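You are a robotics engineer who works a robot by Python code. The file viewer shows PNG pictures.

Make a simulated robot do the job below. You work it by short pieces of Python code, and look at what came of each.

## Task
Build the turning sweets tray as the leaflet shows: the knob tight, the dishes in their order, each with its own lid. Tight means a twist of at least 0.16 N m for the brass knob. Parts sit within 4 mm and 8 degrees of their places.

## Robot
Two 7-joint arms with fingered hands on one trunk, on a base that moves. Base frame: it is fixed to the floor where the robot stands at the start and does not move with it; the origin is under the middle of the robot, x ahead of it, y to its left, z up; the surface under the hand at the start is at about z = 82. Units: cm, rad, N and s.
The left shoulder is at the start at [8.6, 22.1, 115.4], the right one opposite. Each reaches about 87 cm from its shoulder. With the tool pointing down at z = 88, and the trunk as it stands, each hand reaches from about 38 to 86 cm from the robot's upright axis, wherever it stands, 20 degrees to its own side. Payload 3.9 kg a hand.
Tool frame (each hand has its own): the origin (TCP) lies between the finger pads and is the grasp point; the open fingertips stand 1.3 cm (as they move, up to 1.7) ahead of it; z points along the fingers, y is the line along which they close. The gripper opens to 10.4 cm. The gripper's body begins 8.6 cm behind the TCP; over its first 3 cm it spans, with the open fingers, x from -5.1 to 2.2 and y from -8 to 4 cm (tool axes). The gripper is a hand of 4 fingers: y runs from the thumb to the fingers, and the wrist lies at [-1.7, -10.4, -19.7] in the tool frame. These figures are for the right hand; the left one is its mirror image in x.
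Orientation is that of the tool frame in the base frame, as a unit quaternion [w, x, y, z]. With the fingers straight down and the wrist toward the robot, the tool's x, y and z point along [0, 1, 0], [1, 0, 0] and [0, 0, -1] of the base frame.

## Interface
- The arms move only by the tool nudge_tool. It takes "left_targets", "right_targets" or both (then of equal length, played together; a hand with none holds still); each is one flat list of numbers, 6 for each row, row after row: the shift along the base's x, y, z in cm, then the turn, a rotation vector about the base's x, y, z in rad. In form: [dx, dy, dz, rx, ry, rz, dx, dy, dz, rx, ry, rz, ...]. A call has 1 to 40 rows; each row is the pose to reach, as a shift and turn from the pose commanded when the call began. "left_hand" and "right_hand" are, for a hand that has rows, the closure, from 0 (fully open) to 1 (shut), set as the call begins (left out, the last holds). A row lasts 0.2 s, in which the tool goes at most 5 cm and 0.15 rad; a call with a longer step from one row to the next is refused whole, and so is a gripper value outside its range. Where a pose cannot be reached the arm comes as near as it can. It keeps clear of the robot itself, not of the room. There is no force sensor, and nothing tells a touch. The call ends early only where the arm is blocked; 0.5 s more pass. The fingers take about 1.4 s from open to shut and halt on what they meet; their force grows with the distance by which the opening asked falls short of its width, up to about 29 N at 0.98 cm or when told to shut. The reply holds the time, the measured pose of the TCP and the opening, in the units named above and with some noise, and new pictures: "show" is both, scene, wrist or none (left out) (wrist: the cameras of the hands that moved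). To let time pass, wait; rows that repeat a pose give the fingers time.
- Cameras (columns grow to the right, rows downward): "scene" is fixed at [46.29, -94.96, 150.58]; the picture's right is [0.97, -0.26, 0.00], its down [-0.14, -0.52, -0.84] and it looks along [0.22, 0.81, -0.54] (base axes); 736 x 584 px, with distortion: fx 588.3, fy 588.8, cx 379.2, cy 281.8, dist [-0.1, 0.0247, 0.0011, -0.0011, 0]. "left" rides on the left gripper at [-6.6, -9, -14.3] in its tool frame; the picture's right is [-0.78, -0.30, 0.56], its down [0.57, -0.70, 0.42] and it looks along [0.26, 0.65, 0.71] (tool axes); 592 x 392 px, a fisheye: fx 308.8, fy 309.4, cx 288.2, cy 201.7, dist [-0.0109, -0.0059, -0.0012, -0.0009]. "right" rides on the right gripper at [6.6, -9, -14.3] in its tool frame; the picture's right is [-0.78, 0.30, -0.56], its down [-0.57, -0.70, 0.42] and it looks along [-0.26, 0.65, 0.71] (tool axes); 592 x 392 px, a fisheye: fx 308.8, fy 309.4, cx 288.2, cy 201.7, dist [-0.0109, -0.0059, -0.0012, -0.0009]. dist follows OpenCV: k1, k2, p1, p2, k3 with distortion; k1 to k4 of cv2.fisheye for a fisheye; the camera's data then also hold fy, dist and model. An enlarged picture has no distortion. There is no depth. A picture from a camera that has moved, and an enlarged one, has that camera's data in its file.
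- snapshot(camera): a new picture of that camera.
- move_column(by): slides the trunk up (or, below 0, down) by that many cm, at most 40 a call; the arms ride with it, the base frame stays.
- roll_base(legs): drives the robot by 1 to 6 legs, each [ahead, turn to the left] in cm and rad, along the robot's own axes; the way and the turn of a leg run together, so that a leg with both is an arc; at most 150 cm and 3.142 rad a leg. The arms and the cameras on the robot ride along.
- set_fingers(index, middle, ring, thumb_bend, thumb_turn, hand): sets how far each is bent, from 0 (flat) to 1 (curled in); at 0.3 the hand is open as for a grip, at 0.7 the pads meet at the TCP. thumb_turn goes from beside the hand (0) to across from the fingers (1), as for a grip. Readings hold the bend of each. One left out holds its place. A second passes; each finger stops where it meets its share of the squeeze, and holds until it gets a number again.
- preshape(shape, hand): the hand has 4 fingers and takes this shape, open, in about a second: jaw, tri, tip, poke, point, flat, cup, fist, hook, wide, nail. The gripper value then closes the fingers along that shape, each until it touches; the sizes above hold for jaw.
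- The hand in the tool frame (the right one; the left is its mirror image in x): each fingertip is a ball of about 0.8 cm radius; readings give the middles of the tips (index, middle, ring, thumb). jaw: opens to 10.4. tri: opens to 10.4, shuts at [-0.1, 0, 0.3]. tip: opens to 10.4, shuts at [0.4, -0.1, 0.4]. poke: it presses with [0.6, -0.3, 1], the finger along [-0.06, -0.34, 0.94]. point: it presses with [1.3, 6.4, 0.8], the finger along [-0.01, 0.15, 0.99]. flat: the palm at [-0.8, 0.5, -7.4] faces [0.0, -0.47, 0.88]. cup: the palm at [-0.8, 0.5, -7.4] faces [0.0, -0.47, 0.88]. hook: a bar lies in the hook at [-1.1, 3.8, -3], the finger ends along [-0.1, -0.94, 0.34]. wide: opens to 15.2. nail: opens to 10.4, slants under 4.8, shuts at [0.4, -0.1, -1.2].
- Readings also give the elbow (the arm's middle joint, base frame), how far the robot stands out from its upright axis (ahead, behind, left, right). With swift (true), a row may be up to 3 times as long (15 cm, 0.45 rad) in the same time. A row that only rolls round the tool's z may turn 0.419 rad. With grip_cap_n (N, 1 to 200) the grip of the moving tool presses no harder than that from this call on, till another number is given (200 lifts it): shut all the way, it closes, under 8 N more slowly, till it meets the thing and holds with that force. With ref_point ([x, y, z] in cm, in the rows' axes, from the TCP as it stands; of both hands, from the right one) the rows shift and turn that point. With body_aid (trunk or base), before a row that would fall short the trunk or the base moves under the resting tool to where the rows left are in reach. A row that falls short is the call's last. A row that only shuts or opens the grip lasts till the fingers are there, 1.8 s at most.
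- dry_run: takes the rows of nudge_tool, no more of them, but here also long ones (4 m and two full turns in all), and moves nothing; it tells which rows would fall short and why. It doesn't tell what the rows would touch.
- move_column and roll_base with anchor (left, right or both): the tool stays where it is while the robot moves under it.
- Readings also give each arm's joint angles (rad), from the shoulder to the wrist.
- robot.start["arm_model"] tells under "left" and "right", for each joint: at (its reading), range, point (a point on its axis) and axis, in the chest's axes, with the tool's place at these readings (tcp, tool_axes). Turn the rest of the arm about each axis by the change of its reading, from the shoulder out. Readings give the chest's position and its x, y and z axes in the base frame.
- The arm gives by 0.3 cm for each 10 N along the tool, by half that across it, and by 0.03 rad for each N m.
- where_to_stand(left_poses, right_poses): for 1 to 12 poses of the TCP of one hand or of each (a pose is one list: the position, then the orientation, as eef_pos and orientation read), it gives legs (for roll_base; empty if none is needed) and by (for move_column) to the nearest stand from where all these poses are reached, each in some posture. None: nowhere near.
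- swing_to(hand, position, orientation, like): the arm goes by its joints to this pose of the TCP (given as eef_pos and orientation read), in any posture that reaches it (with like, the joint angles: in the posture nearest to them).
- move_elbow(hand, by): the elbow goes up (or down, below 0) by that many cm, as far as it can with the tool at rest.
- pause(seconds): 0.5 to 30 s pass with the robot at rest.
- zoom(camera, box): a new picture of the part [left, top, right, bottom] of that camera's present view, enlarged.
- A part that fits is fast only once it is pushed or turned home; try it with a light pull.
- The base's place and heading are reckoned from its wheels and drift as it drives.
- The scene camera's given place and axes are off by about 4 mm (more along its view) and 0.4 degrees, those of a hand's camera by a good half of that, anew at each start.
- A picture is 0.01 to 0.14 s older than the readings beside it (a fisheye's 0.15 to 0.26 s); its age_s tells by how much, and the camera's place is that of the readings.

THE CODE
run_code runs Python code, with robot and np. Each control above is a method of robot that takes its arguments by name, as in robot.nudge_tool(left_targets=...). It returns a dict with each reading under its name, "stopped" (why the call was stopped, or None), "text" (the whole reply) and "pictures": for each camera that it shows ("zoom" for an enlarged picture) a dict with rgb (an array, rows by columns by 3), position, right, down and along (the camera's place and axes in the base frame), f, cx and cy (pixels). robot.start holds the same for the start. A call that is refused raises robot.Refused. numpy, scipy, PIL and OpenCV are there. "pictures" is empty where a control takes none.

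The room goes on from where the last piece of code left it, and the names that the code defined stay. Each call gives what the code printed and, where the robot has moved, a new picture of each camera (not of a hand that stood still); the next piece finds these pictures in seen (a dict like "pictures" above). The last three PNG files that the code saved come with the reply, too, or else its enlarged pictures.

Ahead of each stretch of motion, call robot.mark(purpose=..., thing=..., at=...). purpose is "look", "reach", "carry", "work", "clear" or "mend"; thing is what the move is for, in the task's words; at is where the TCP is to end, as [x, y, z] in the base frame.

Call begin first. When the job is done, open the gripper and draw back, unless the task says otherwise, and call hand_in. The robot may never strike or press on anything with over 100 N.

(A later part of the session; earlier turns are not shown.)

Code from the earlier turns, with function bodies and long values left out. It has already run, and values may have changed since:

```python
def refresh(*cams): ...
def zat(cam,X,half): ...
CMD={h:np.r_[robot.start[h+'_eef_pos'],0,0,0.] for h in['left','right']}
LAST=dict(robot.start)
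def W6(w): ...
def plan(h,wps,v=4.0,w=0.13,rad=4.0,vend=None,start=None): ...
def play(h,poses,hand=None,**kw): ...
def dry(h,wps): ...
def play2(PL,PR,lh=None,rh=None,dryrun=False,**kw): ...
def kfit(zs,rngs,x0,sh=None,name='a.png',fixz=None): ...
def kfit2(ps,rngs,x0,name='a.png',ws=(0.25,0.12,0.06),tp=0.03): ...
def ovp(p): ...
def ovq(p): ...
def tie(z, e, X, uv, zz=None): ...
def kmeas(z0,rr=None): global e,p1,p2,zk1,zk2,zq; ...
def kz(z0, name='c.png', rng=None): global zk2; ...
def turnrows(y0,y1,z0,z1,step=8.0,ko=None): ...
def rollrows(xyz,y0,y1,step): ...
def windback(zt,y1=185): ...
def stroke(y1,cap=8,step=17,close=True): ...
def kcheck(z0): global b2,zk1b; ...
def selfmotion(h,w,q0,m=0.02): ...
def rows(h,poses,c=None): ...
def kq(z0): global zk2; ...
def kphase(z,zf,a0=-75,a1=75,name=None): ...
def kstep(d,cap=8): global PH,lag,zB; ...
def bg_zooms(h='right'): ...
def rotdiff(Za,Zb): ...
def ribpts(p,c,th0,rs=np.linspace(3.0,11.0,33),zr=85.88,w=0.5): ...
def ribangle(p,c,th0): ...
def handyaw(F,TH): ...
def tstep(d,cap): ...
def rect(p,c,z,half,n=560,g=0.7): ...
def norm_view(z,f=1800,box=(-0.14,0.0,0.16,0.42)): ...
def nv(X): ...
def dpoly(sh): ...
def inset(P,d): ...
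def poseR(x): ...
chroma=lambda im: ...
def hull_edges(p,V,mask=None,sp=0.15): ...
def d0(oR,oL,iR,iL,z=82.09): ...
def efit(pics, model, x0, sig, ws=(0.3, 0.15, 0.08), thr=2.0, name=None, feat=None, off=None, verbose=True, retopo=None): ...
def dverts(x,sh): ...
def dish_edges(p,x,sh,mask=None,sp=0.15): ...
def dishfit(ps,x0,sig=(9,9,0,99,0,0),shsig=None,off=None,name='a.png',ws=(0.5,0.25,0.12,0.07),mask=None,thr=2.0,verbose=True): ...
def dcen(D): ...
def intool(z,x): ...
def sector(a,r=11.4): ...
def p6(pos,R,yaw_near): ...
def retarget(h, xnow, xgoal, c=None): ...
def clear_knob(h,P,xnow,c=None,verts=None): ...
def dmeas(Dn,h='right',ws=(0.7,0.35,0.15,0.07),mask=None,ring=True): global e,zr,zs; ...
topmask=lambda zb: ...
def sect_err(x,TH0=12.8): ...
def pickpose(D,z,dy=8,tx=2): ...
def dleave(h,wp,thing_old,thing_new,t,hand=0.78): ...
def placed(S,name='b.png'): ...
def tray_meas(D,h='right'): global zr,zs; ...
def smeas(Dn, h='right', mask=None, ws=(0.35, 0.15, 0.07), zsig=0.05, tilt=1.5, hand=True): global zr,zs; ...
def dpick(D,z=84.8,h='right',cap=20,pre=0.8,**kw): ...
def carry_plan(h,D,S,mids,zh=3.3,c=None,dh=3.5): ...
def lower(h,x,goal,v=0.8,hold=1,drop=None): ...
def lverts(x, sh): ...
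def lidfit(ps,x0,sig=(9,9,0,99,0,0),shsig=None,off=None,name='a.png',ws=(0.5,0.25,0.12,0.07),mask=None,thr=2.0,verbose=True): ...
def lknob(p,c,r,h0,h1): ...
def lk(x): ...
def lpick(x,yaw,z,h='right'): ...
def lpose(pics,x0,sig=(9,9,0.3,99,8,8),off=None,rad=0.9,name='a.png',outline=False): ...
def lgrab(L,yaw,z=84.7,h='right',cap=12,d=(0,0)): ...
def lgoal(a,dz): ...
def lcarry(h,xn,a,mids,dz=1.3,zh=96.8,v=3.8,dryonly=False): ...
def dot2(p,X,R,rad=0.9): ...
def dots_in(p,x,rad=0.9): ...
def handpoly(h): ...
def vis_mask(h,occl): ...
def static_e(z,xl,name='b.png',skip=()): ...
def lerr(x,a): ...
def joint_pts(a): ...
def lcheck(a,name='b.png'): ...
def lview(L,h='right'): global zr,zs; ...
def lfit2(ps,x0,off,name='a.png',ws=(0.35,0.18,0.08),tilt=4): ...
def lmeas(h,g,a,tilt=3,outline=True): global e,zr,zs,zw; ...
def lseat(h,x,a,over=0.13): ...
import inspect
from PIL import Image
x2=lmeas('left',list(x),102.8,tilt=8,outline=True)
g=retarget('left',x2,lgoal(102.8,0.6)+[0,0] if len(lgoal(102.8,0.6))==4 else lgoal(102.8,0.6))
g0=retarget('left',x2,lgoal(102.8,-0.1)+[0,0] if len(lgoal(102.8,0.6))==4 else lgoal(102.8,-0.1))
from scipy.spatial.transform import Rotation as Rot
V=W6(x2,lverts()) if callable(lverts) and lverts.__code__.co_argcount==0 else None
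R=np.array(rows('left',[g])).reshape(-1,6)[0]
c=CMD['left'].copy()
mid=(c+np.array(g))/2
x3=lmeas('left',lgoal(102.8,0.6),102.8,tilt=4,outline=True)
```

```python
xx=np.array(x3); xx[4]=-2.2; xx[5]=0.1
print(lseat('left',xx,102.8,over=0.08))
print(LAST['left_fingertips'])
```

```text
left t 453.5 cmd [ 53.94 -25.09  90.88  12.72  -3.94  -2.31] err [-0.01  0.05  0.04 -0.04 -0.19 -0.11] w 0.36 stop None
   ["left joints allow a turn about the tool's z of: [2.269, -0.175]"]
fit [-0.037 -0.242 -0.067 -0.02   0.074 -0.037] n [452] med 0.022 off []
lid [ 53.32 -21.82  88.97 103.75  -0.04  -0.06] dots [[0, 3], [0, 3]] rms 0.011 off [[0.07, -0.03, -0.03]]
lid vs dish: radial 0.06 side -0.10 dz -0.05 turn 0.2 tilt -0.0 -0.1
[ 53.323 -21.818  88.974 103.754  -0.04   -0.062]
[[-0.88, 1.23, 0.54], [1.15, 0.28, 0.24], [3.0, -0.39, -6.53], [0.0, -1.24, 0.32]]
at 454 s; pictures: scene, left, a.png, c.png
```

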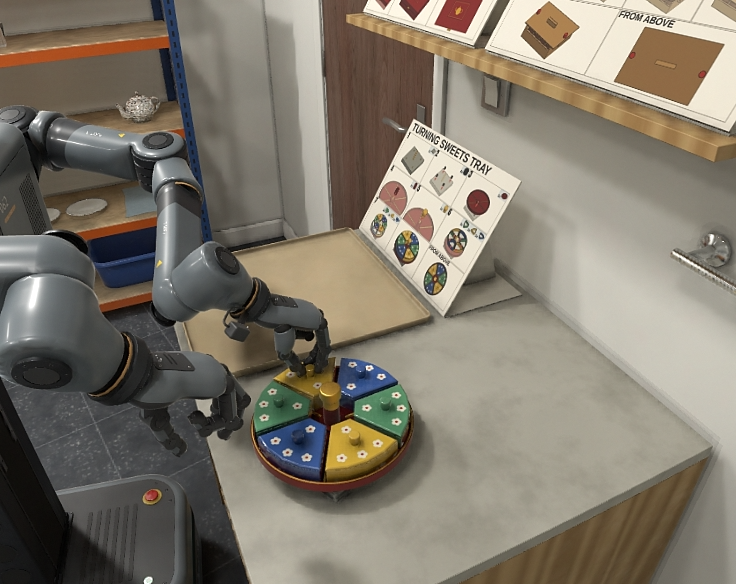

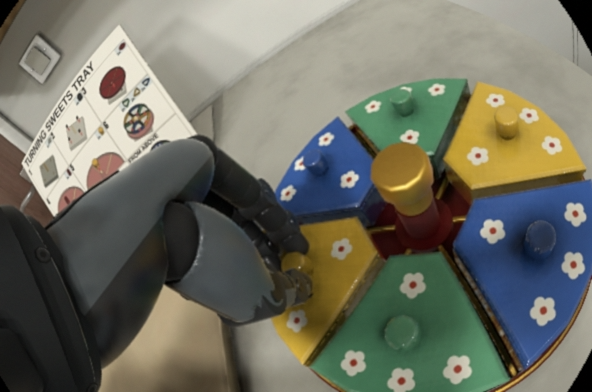

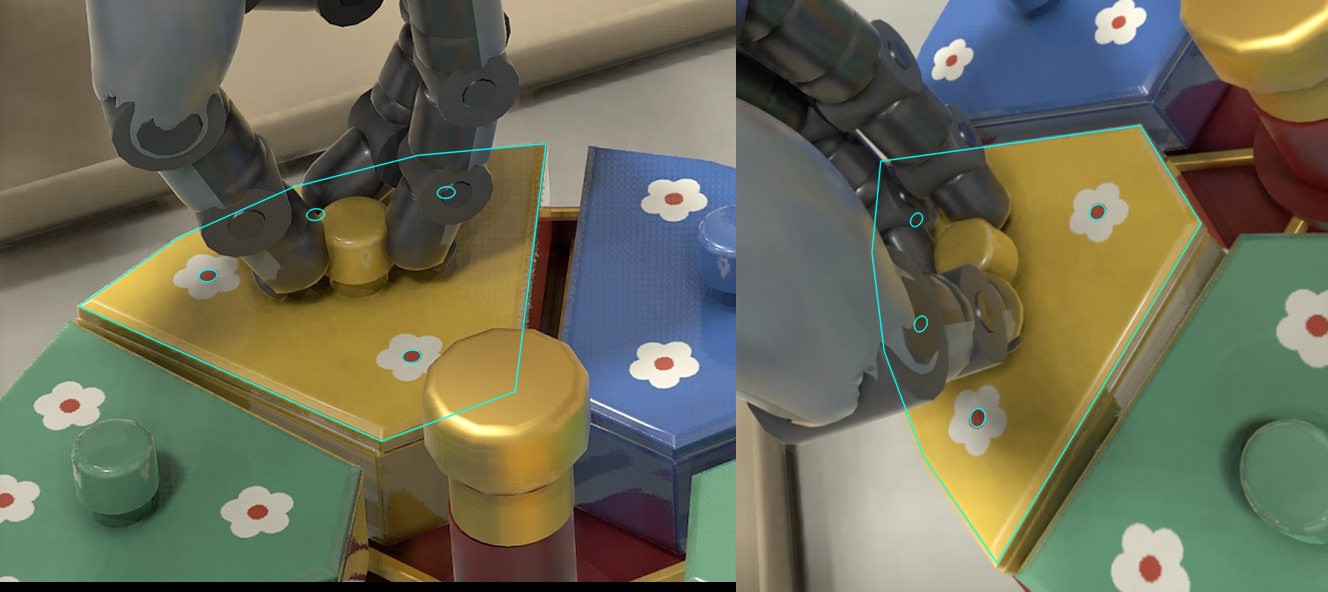

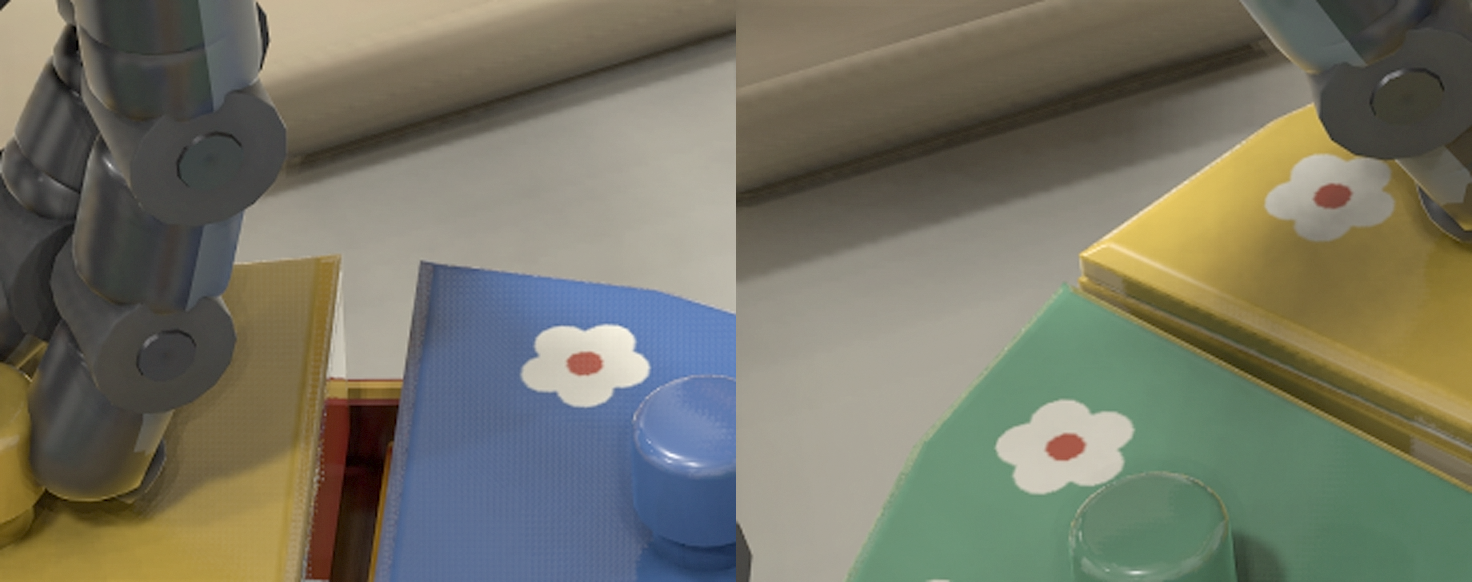

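```python
c=CMD['left'].copy()
up=c.copy(); up[2]=97
park=[47,14,104,-15,0,0]
dry('left',[up,[52,-12,102,4,0,0],park])
robot.mark(purpose='clear',thing='yellow lid',at=park[:3])
play('left',[c]*3,hand=0.7)
P=plan('left',[up,[52,-12,102,4,0,0],park],v=4.2,w=0.14,rad=4)
print(np.round(P,1))
n=2
play('left',list(P[:n]))
```

```text
[47, 14, 104, -15, 0, 0] every row is in reach
left t 455.6 cmd [ 53.94 -25.09  90.88  12.72  -3.94  -2.31] err [-0.05 -0.04 -0.09 -0.13  0.08 -0.32] w 3.39 stop None
   ["left joints allow a turn about the tool's z of: [2.269, -0.175]"]
[[ 53.9 -25.1  92.4  12.7  -3.9  -2.3]
 [ 53.9 -24.5  96.1  12.4  -3.8  -2.2]
 [ 53.4 -21.7  98.3  10.4  -2.9  -1.7]
 [ 52.9 -18.2  99.6   8.1  -1.9  -1.1]
 [ 52.4 -14.7 100.9   5.8  -0.8  -0.5]
 [ 51.8 -11.2 101.9   3.3  -0.2  -0.1]
 [ 51.1  -7.5 102.3   0.7   0.    0. ]
 [ 50.4  -3.8 102.6  -2.    0.    0. ]
 [ 49.7  -0.2 102.9  -4.6   0.    0. ]
 [ 49.    3.5 103.2  -7.3   0.    0. ]
 [ 48.3   7.2 103.5 -10.    0.    0. ]
 [ 47.6  10.8 103.8 -12.7   0.    0. ]
 [ 47.2  13.1 103.9 -14.4   0.    0. ]
 [ 47.   14.  104.  -15.    0.    0. ]]
left t 456.5 cmd [ 53.85 -24.53  96.06  12.35  -3.78  -2.21] err [-0.19  0.04  0.05  0.08  0.21 -0.22] w 3.07 stop None
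   ["left joints allow a turn about the tool's z of: [2.443, -0.349]"]
at 457 s; pictures: scene, left
```

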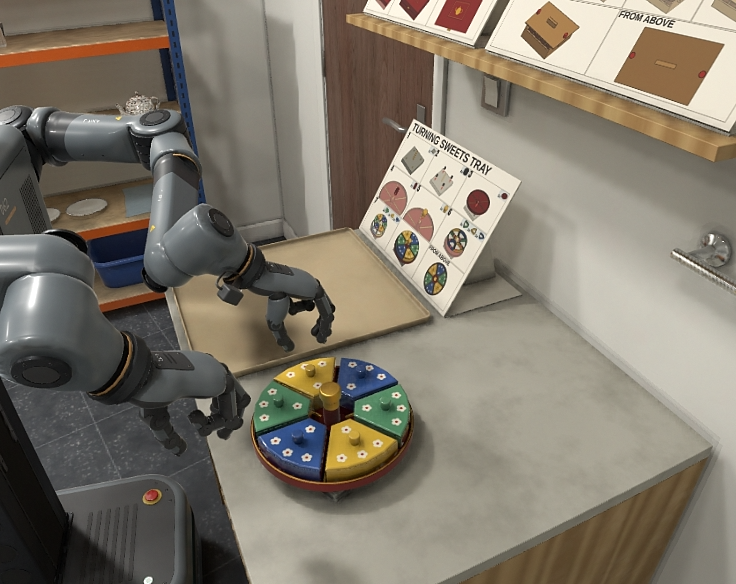

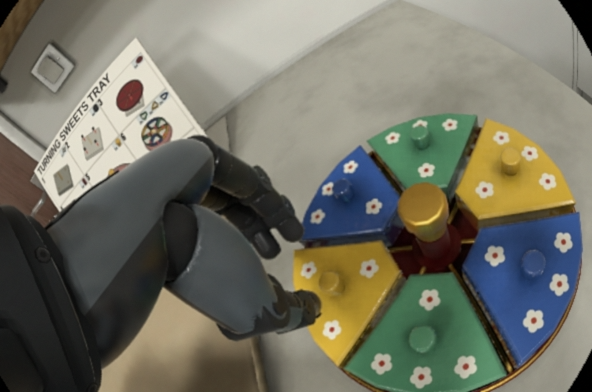

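```python
refresh('scene','left')
for a in (102.8,42.8,-17.2,-77.2,-137.2,162.8):
    print(a); lcheck(a,name='tmp.png')
import os
z=zat('scene',[55.9,-33.1,87.5],14)
Image.fromarray(z['rgb']).save('a.png')
zl=robot.zoom(camera='scene',box=[352,180,512,320])['pictures']['zoom']
Image.fromarray(zl['rgb']).save('b.png')
zw_=robot.zoom(camera='left',box=[280,100,592,392])['pictures']['zoom']
Image.fromarray(zw_['rgb']).save('c.png')
```

```text
102.8
lid [ 53.34 -21.9   89.02 103.74   0.     0.  ] dots [[0, 1, 3]] rms 0.001 off []
lid vs dish: radial -0.02 side -0.10 dz 0.00 turn 0.1 tilt 0.0 0.0
42.8
lid [ 64.33 -25.28  89.02  42.64   0.     0.  ] dots [[0, 1, 2, 3]] rms 0.002 off []
lid vs dish: radial 0.09 side 0.00 dz 0.00 turn 0.1 tilt 0.0 0.0
-17.2
lid [ 66.89 -36.36  89.02 -16.25   0.     0.  ] dots [[0, 1, 2, 3]] rms 0.003 off []
lid vs dish: radial -0.02 side -0.00 dz 0.00 turn 0.8 tilt 0.0 0.0
-77.2
lid [ 58.42 -44.13  89.02 -77.19   0.     0.  ] dots [[0, 1, 2, 3]] rms 0.002 off []
lid vs dish: radial -0.05 side -0.09 dz 0.00 turn -0.2 tilt 0.0 0.0
-137.2
lid [  47.58  -40.86   89.02 -137.4     0.      0.  ] dots [[0, 1, 2, 3]] rms 0.003 off []
lid vs dish: radial -0.04 side 0.12 dz 0.00 turn 0.0 tilt 0.0 0.0
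162.8
lid [ 45.19 -29.5   89.02 160.94   0.     0.  ] dots [[0, 1, 2, 3]] rms 0.002 off []
lid vs dish: radial -0.01 side -0.09 dz 0.00 turn -1.1 tilt 0.0 0.0
at 457 s; pictures: a.png, b.png, c.png
```

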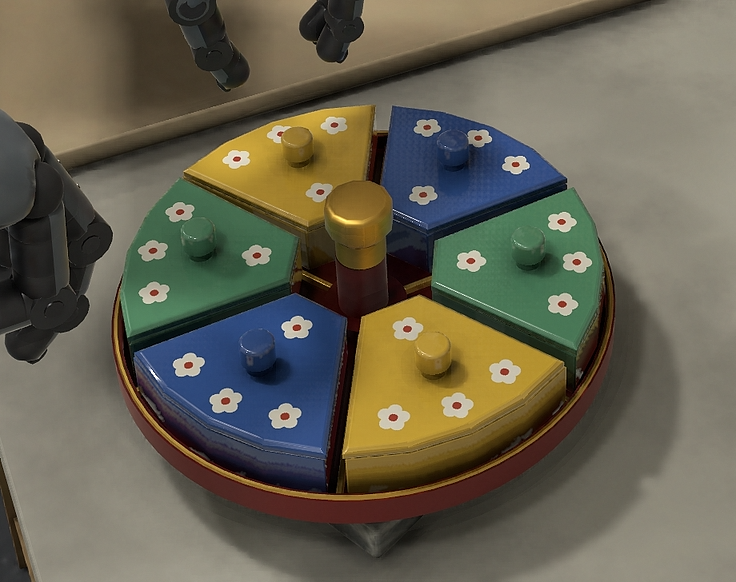

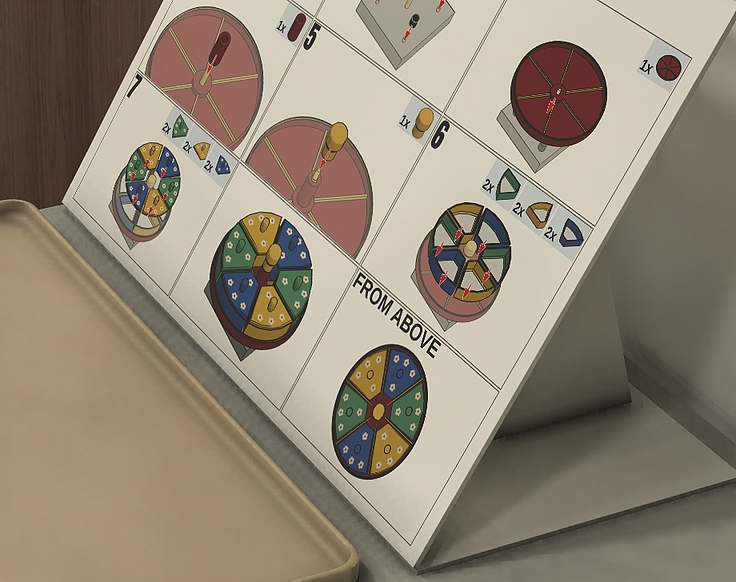

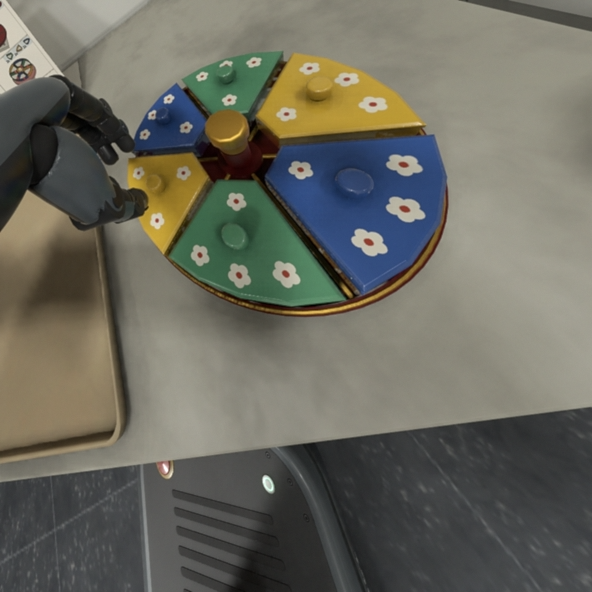

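```python
PL=list(P[n:])
cr=CMD['right'].copy()
PR=[cr.copy() for _ in PL]
robot.mark(purpose='clear',thing='sweets tray',at=park[:3])
play2(PL,PR,0.0,0.0)
print(LAST['text'][:900])
refresh('scene')
for a in (102.8,42.8,-17.2,-77.2,-137.2,162.8):
    lcheck(a,name='tmp.png')
z=zat('scene',[55.9,-33.1,87.5],14)
Image.fromarray(z['rgb']).save('a.png')
```

```text
left t 459.8 cmd [ 47.  14. 104. -15.   0.   0.] err [-0.15  0.06 -0.08  0.3   0.16 -0.02] w 9.66 stop None
   ["left joints allow a turn about the tool's z of: [4.014, -1.92]", "right joints allow a turn about the tool's z of: [0.698, -2.094]"]
right t 459.8 cmd [ 39. -47. 103.  25.   0.   0.] err [ 0.12 -0.15 -0.02  0.16 -0.07  0.32] w 9.69 stop None
   ["left joints allow a turn about the tool's z of: [4.014, -1.92]", "right joints allow a turn about the tool's z of: [0.698, -2.094]"]
time: 459.8
left_eef_pos: [46.85, 14.06, 103.92]
left_orientation: [-0.001, 0.792, 0.611, -0.001]
left_width: 9.66
left_shape: tri
left_bend: [0.3, 0.3, 0.95, 0.35, 0.98]
left_fingertips: [[-1.2, 5.77, 0.28], [1.1, 5.91, 0.36], [2.99, -0.7, -5.43], [0.02, -6.04, 0.09]]
left_joint angles: [0.63, 1.079, -0.367, 2.513, 1.011, -1.665, 0.946]
left_elbow: [23.38, 45.36, 106.3]
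right_eef_pos: [39.12, -47.15, 102.98]
right_orientation: [-0.002, 0.536, 0.844, 0.002]
right_width: 9.69
right_shape: tri
right_bend: [0.3, 0.3, 0.95, 0.35, 0.98]
right_fingertips: [[1.22, 5.84, 0.31], [-1.1, 5.87, 0.43], [-3.0, -0.68, -5.42], [-0.02, -6.03, 0.07]]
right_joint angles: [1.203, 2.443, -1.307, 2.185, 2.354, -0.84, -0.586]
right_elbow: [-3.12, -44.99, 129.06]
left joints allow a turn about the tool's z of: [4.014, -1.92]
right joints allow a turn about the tool's z of: [0.698, -2.094]
trunk travel left (dow
lid [ 53.34 -21.9   89.02 103.75   0.     0.  ] dots [[0, 1, 3]] rms 0.001 off []
lid vs dish: radial -0.02 side -0.10 dz 0.00 turn 0.2 tilt 0.0 0.0
lid [ 64.33 -25.28  89.02  42.66   0.     0.  ] dots [[0, 1, 2, 3]] rms 0.002 off []
lid vs dish: radial 0.08 side 0.00 dz 0.00 turn 0.1 tilt 0.0 0.0
lid [ 66.89 -36.36  89.02 -16.24   0.     0.  ] dots [[0, 1, 2, 3]] rms 0.003 off []
lid vs dish: radial -0.02 side -0.00 dz 0.00 turn 0.8 tilt 0.0 0.0
lid [ 58.42 -44.14  89.02 -77.19   0.     0.  ] dots [[0, 1, 2, 3]] rms 0.002 off []
lid vs dish: radial -0.05 side -0.09 dz 0.00 turn -0.2 tilt 0.0 0.0
lid [  47.58  -40.86   89.02 -137.39    0.      0.  ] dots [[0, 1, 2, 3]] rms 0.003 off []
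lid vs dish: radial -0.04 side 0.12 dz 0.00 turn 0.0 tilt 0.0 0.0
lid [ 45.19 -29.5   89.02 160.94   0.     0.  ] dots [[0, 1, 3]] rms 0.001 off []
lid vs dish: radial -0.01 side -0.09 dz 0.00 turn -1.1 tilt 0.0 0.0
at 463 s; pictures: scene, right, left, tmp.png, a.png
```

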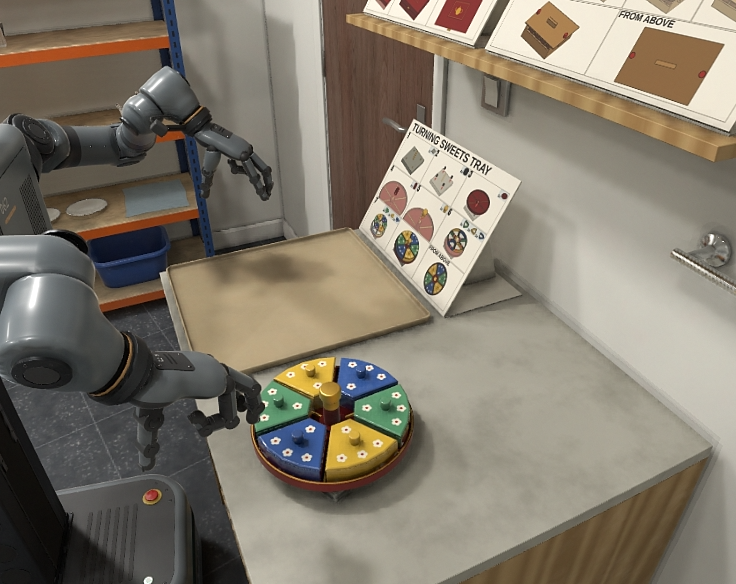

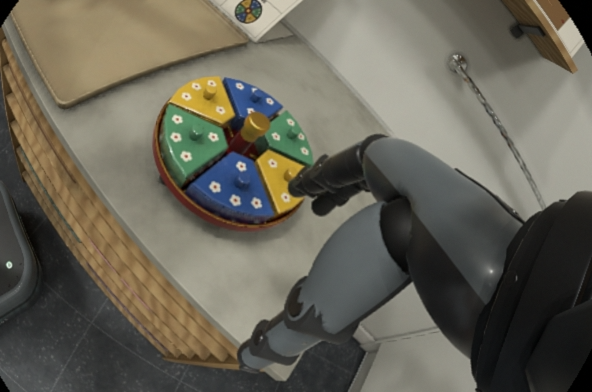

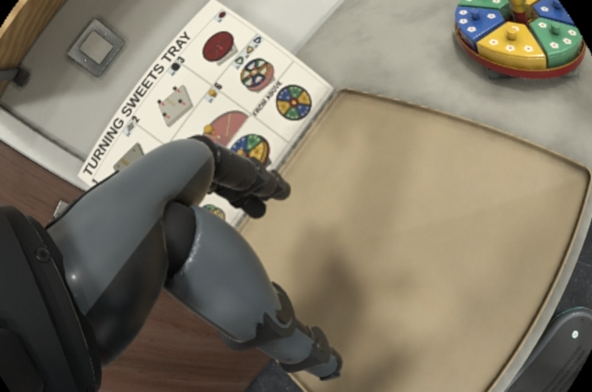

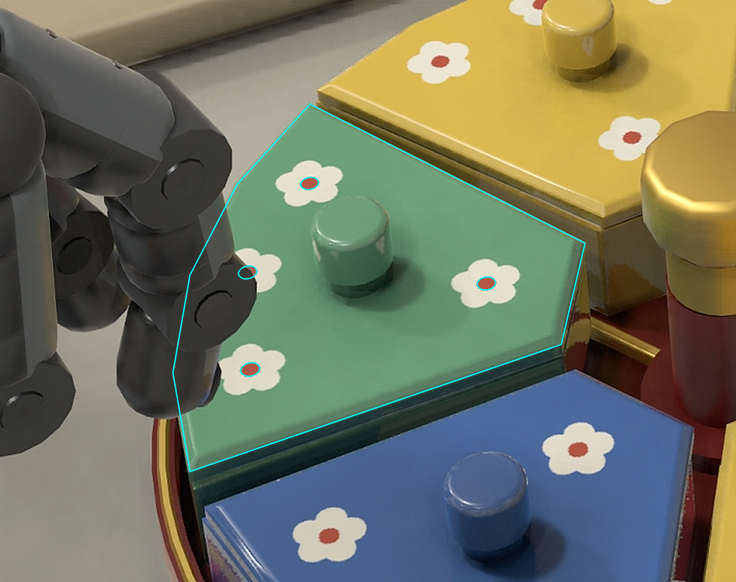

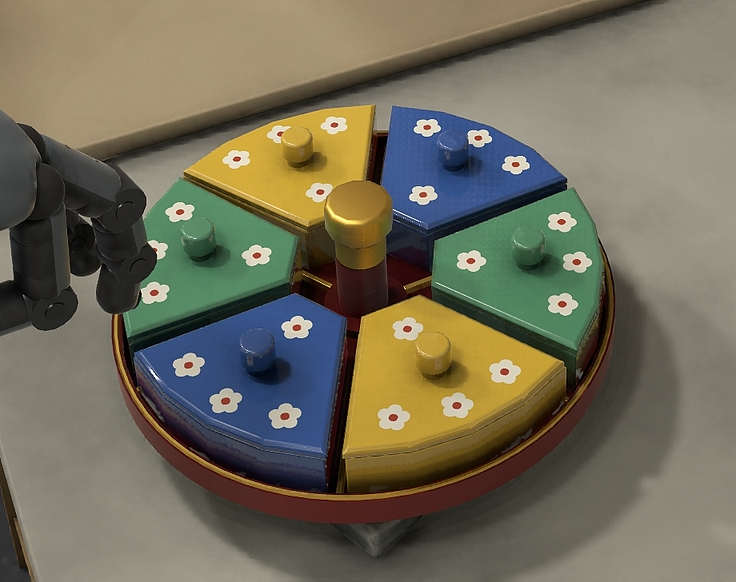

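Request:
hand_in()

```text
Handed in.
```

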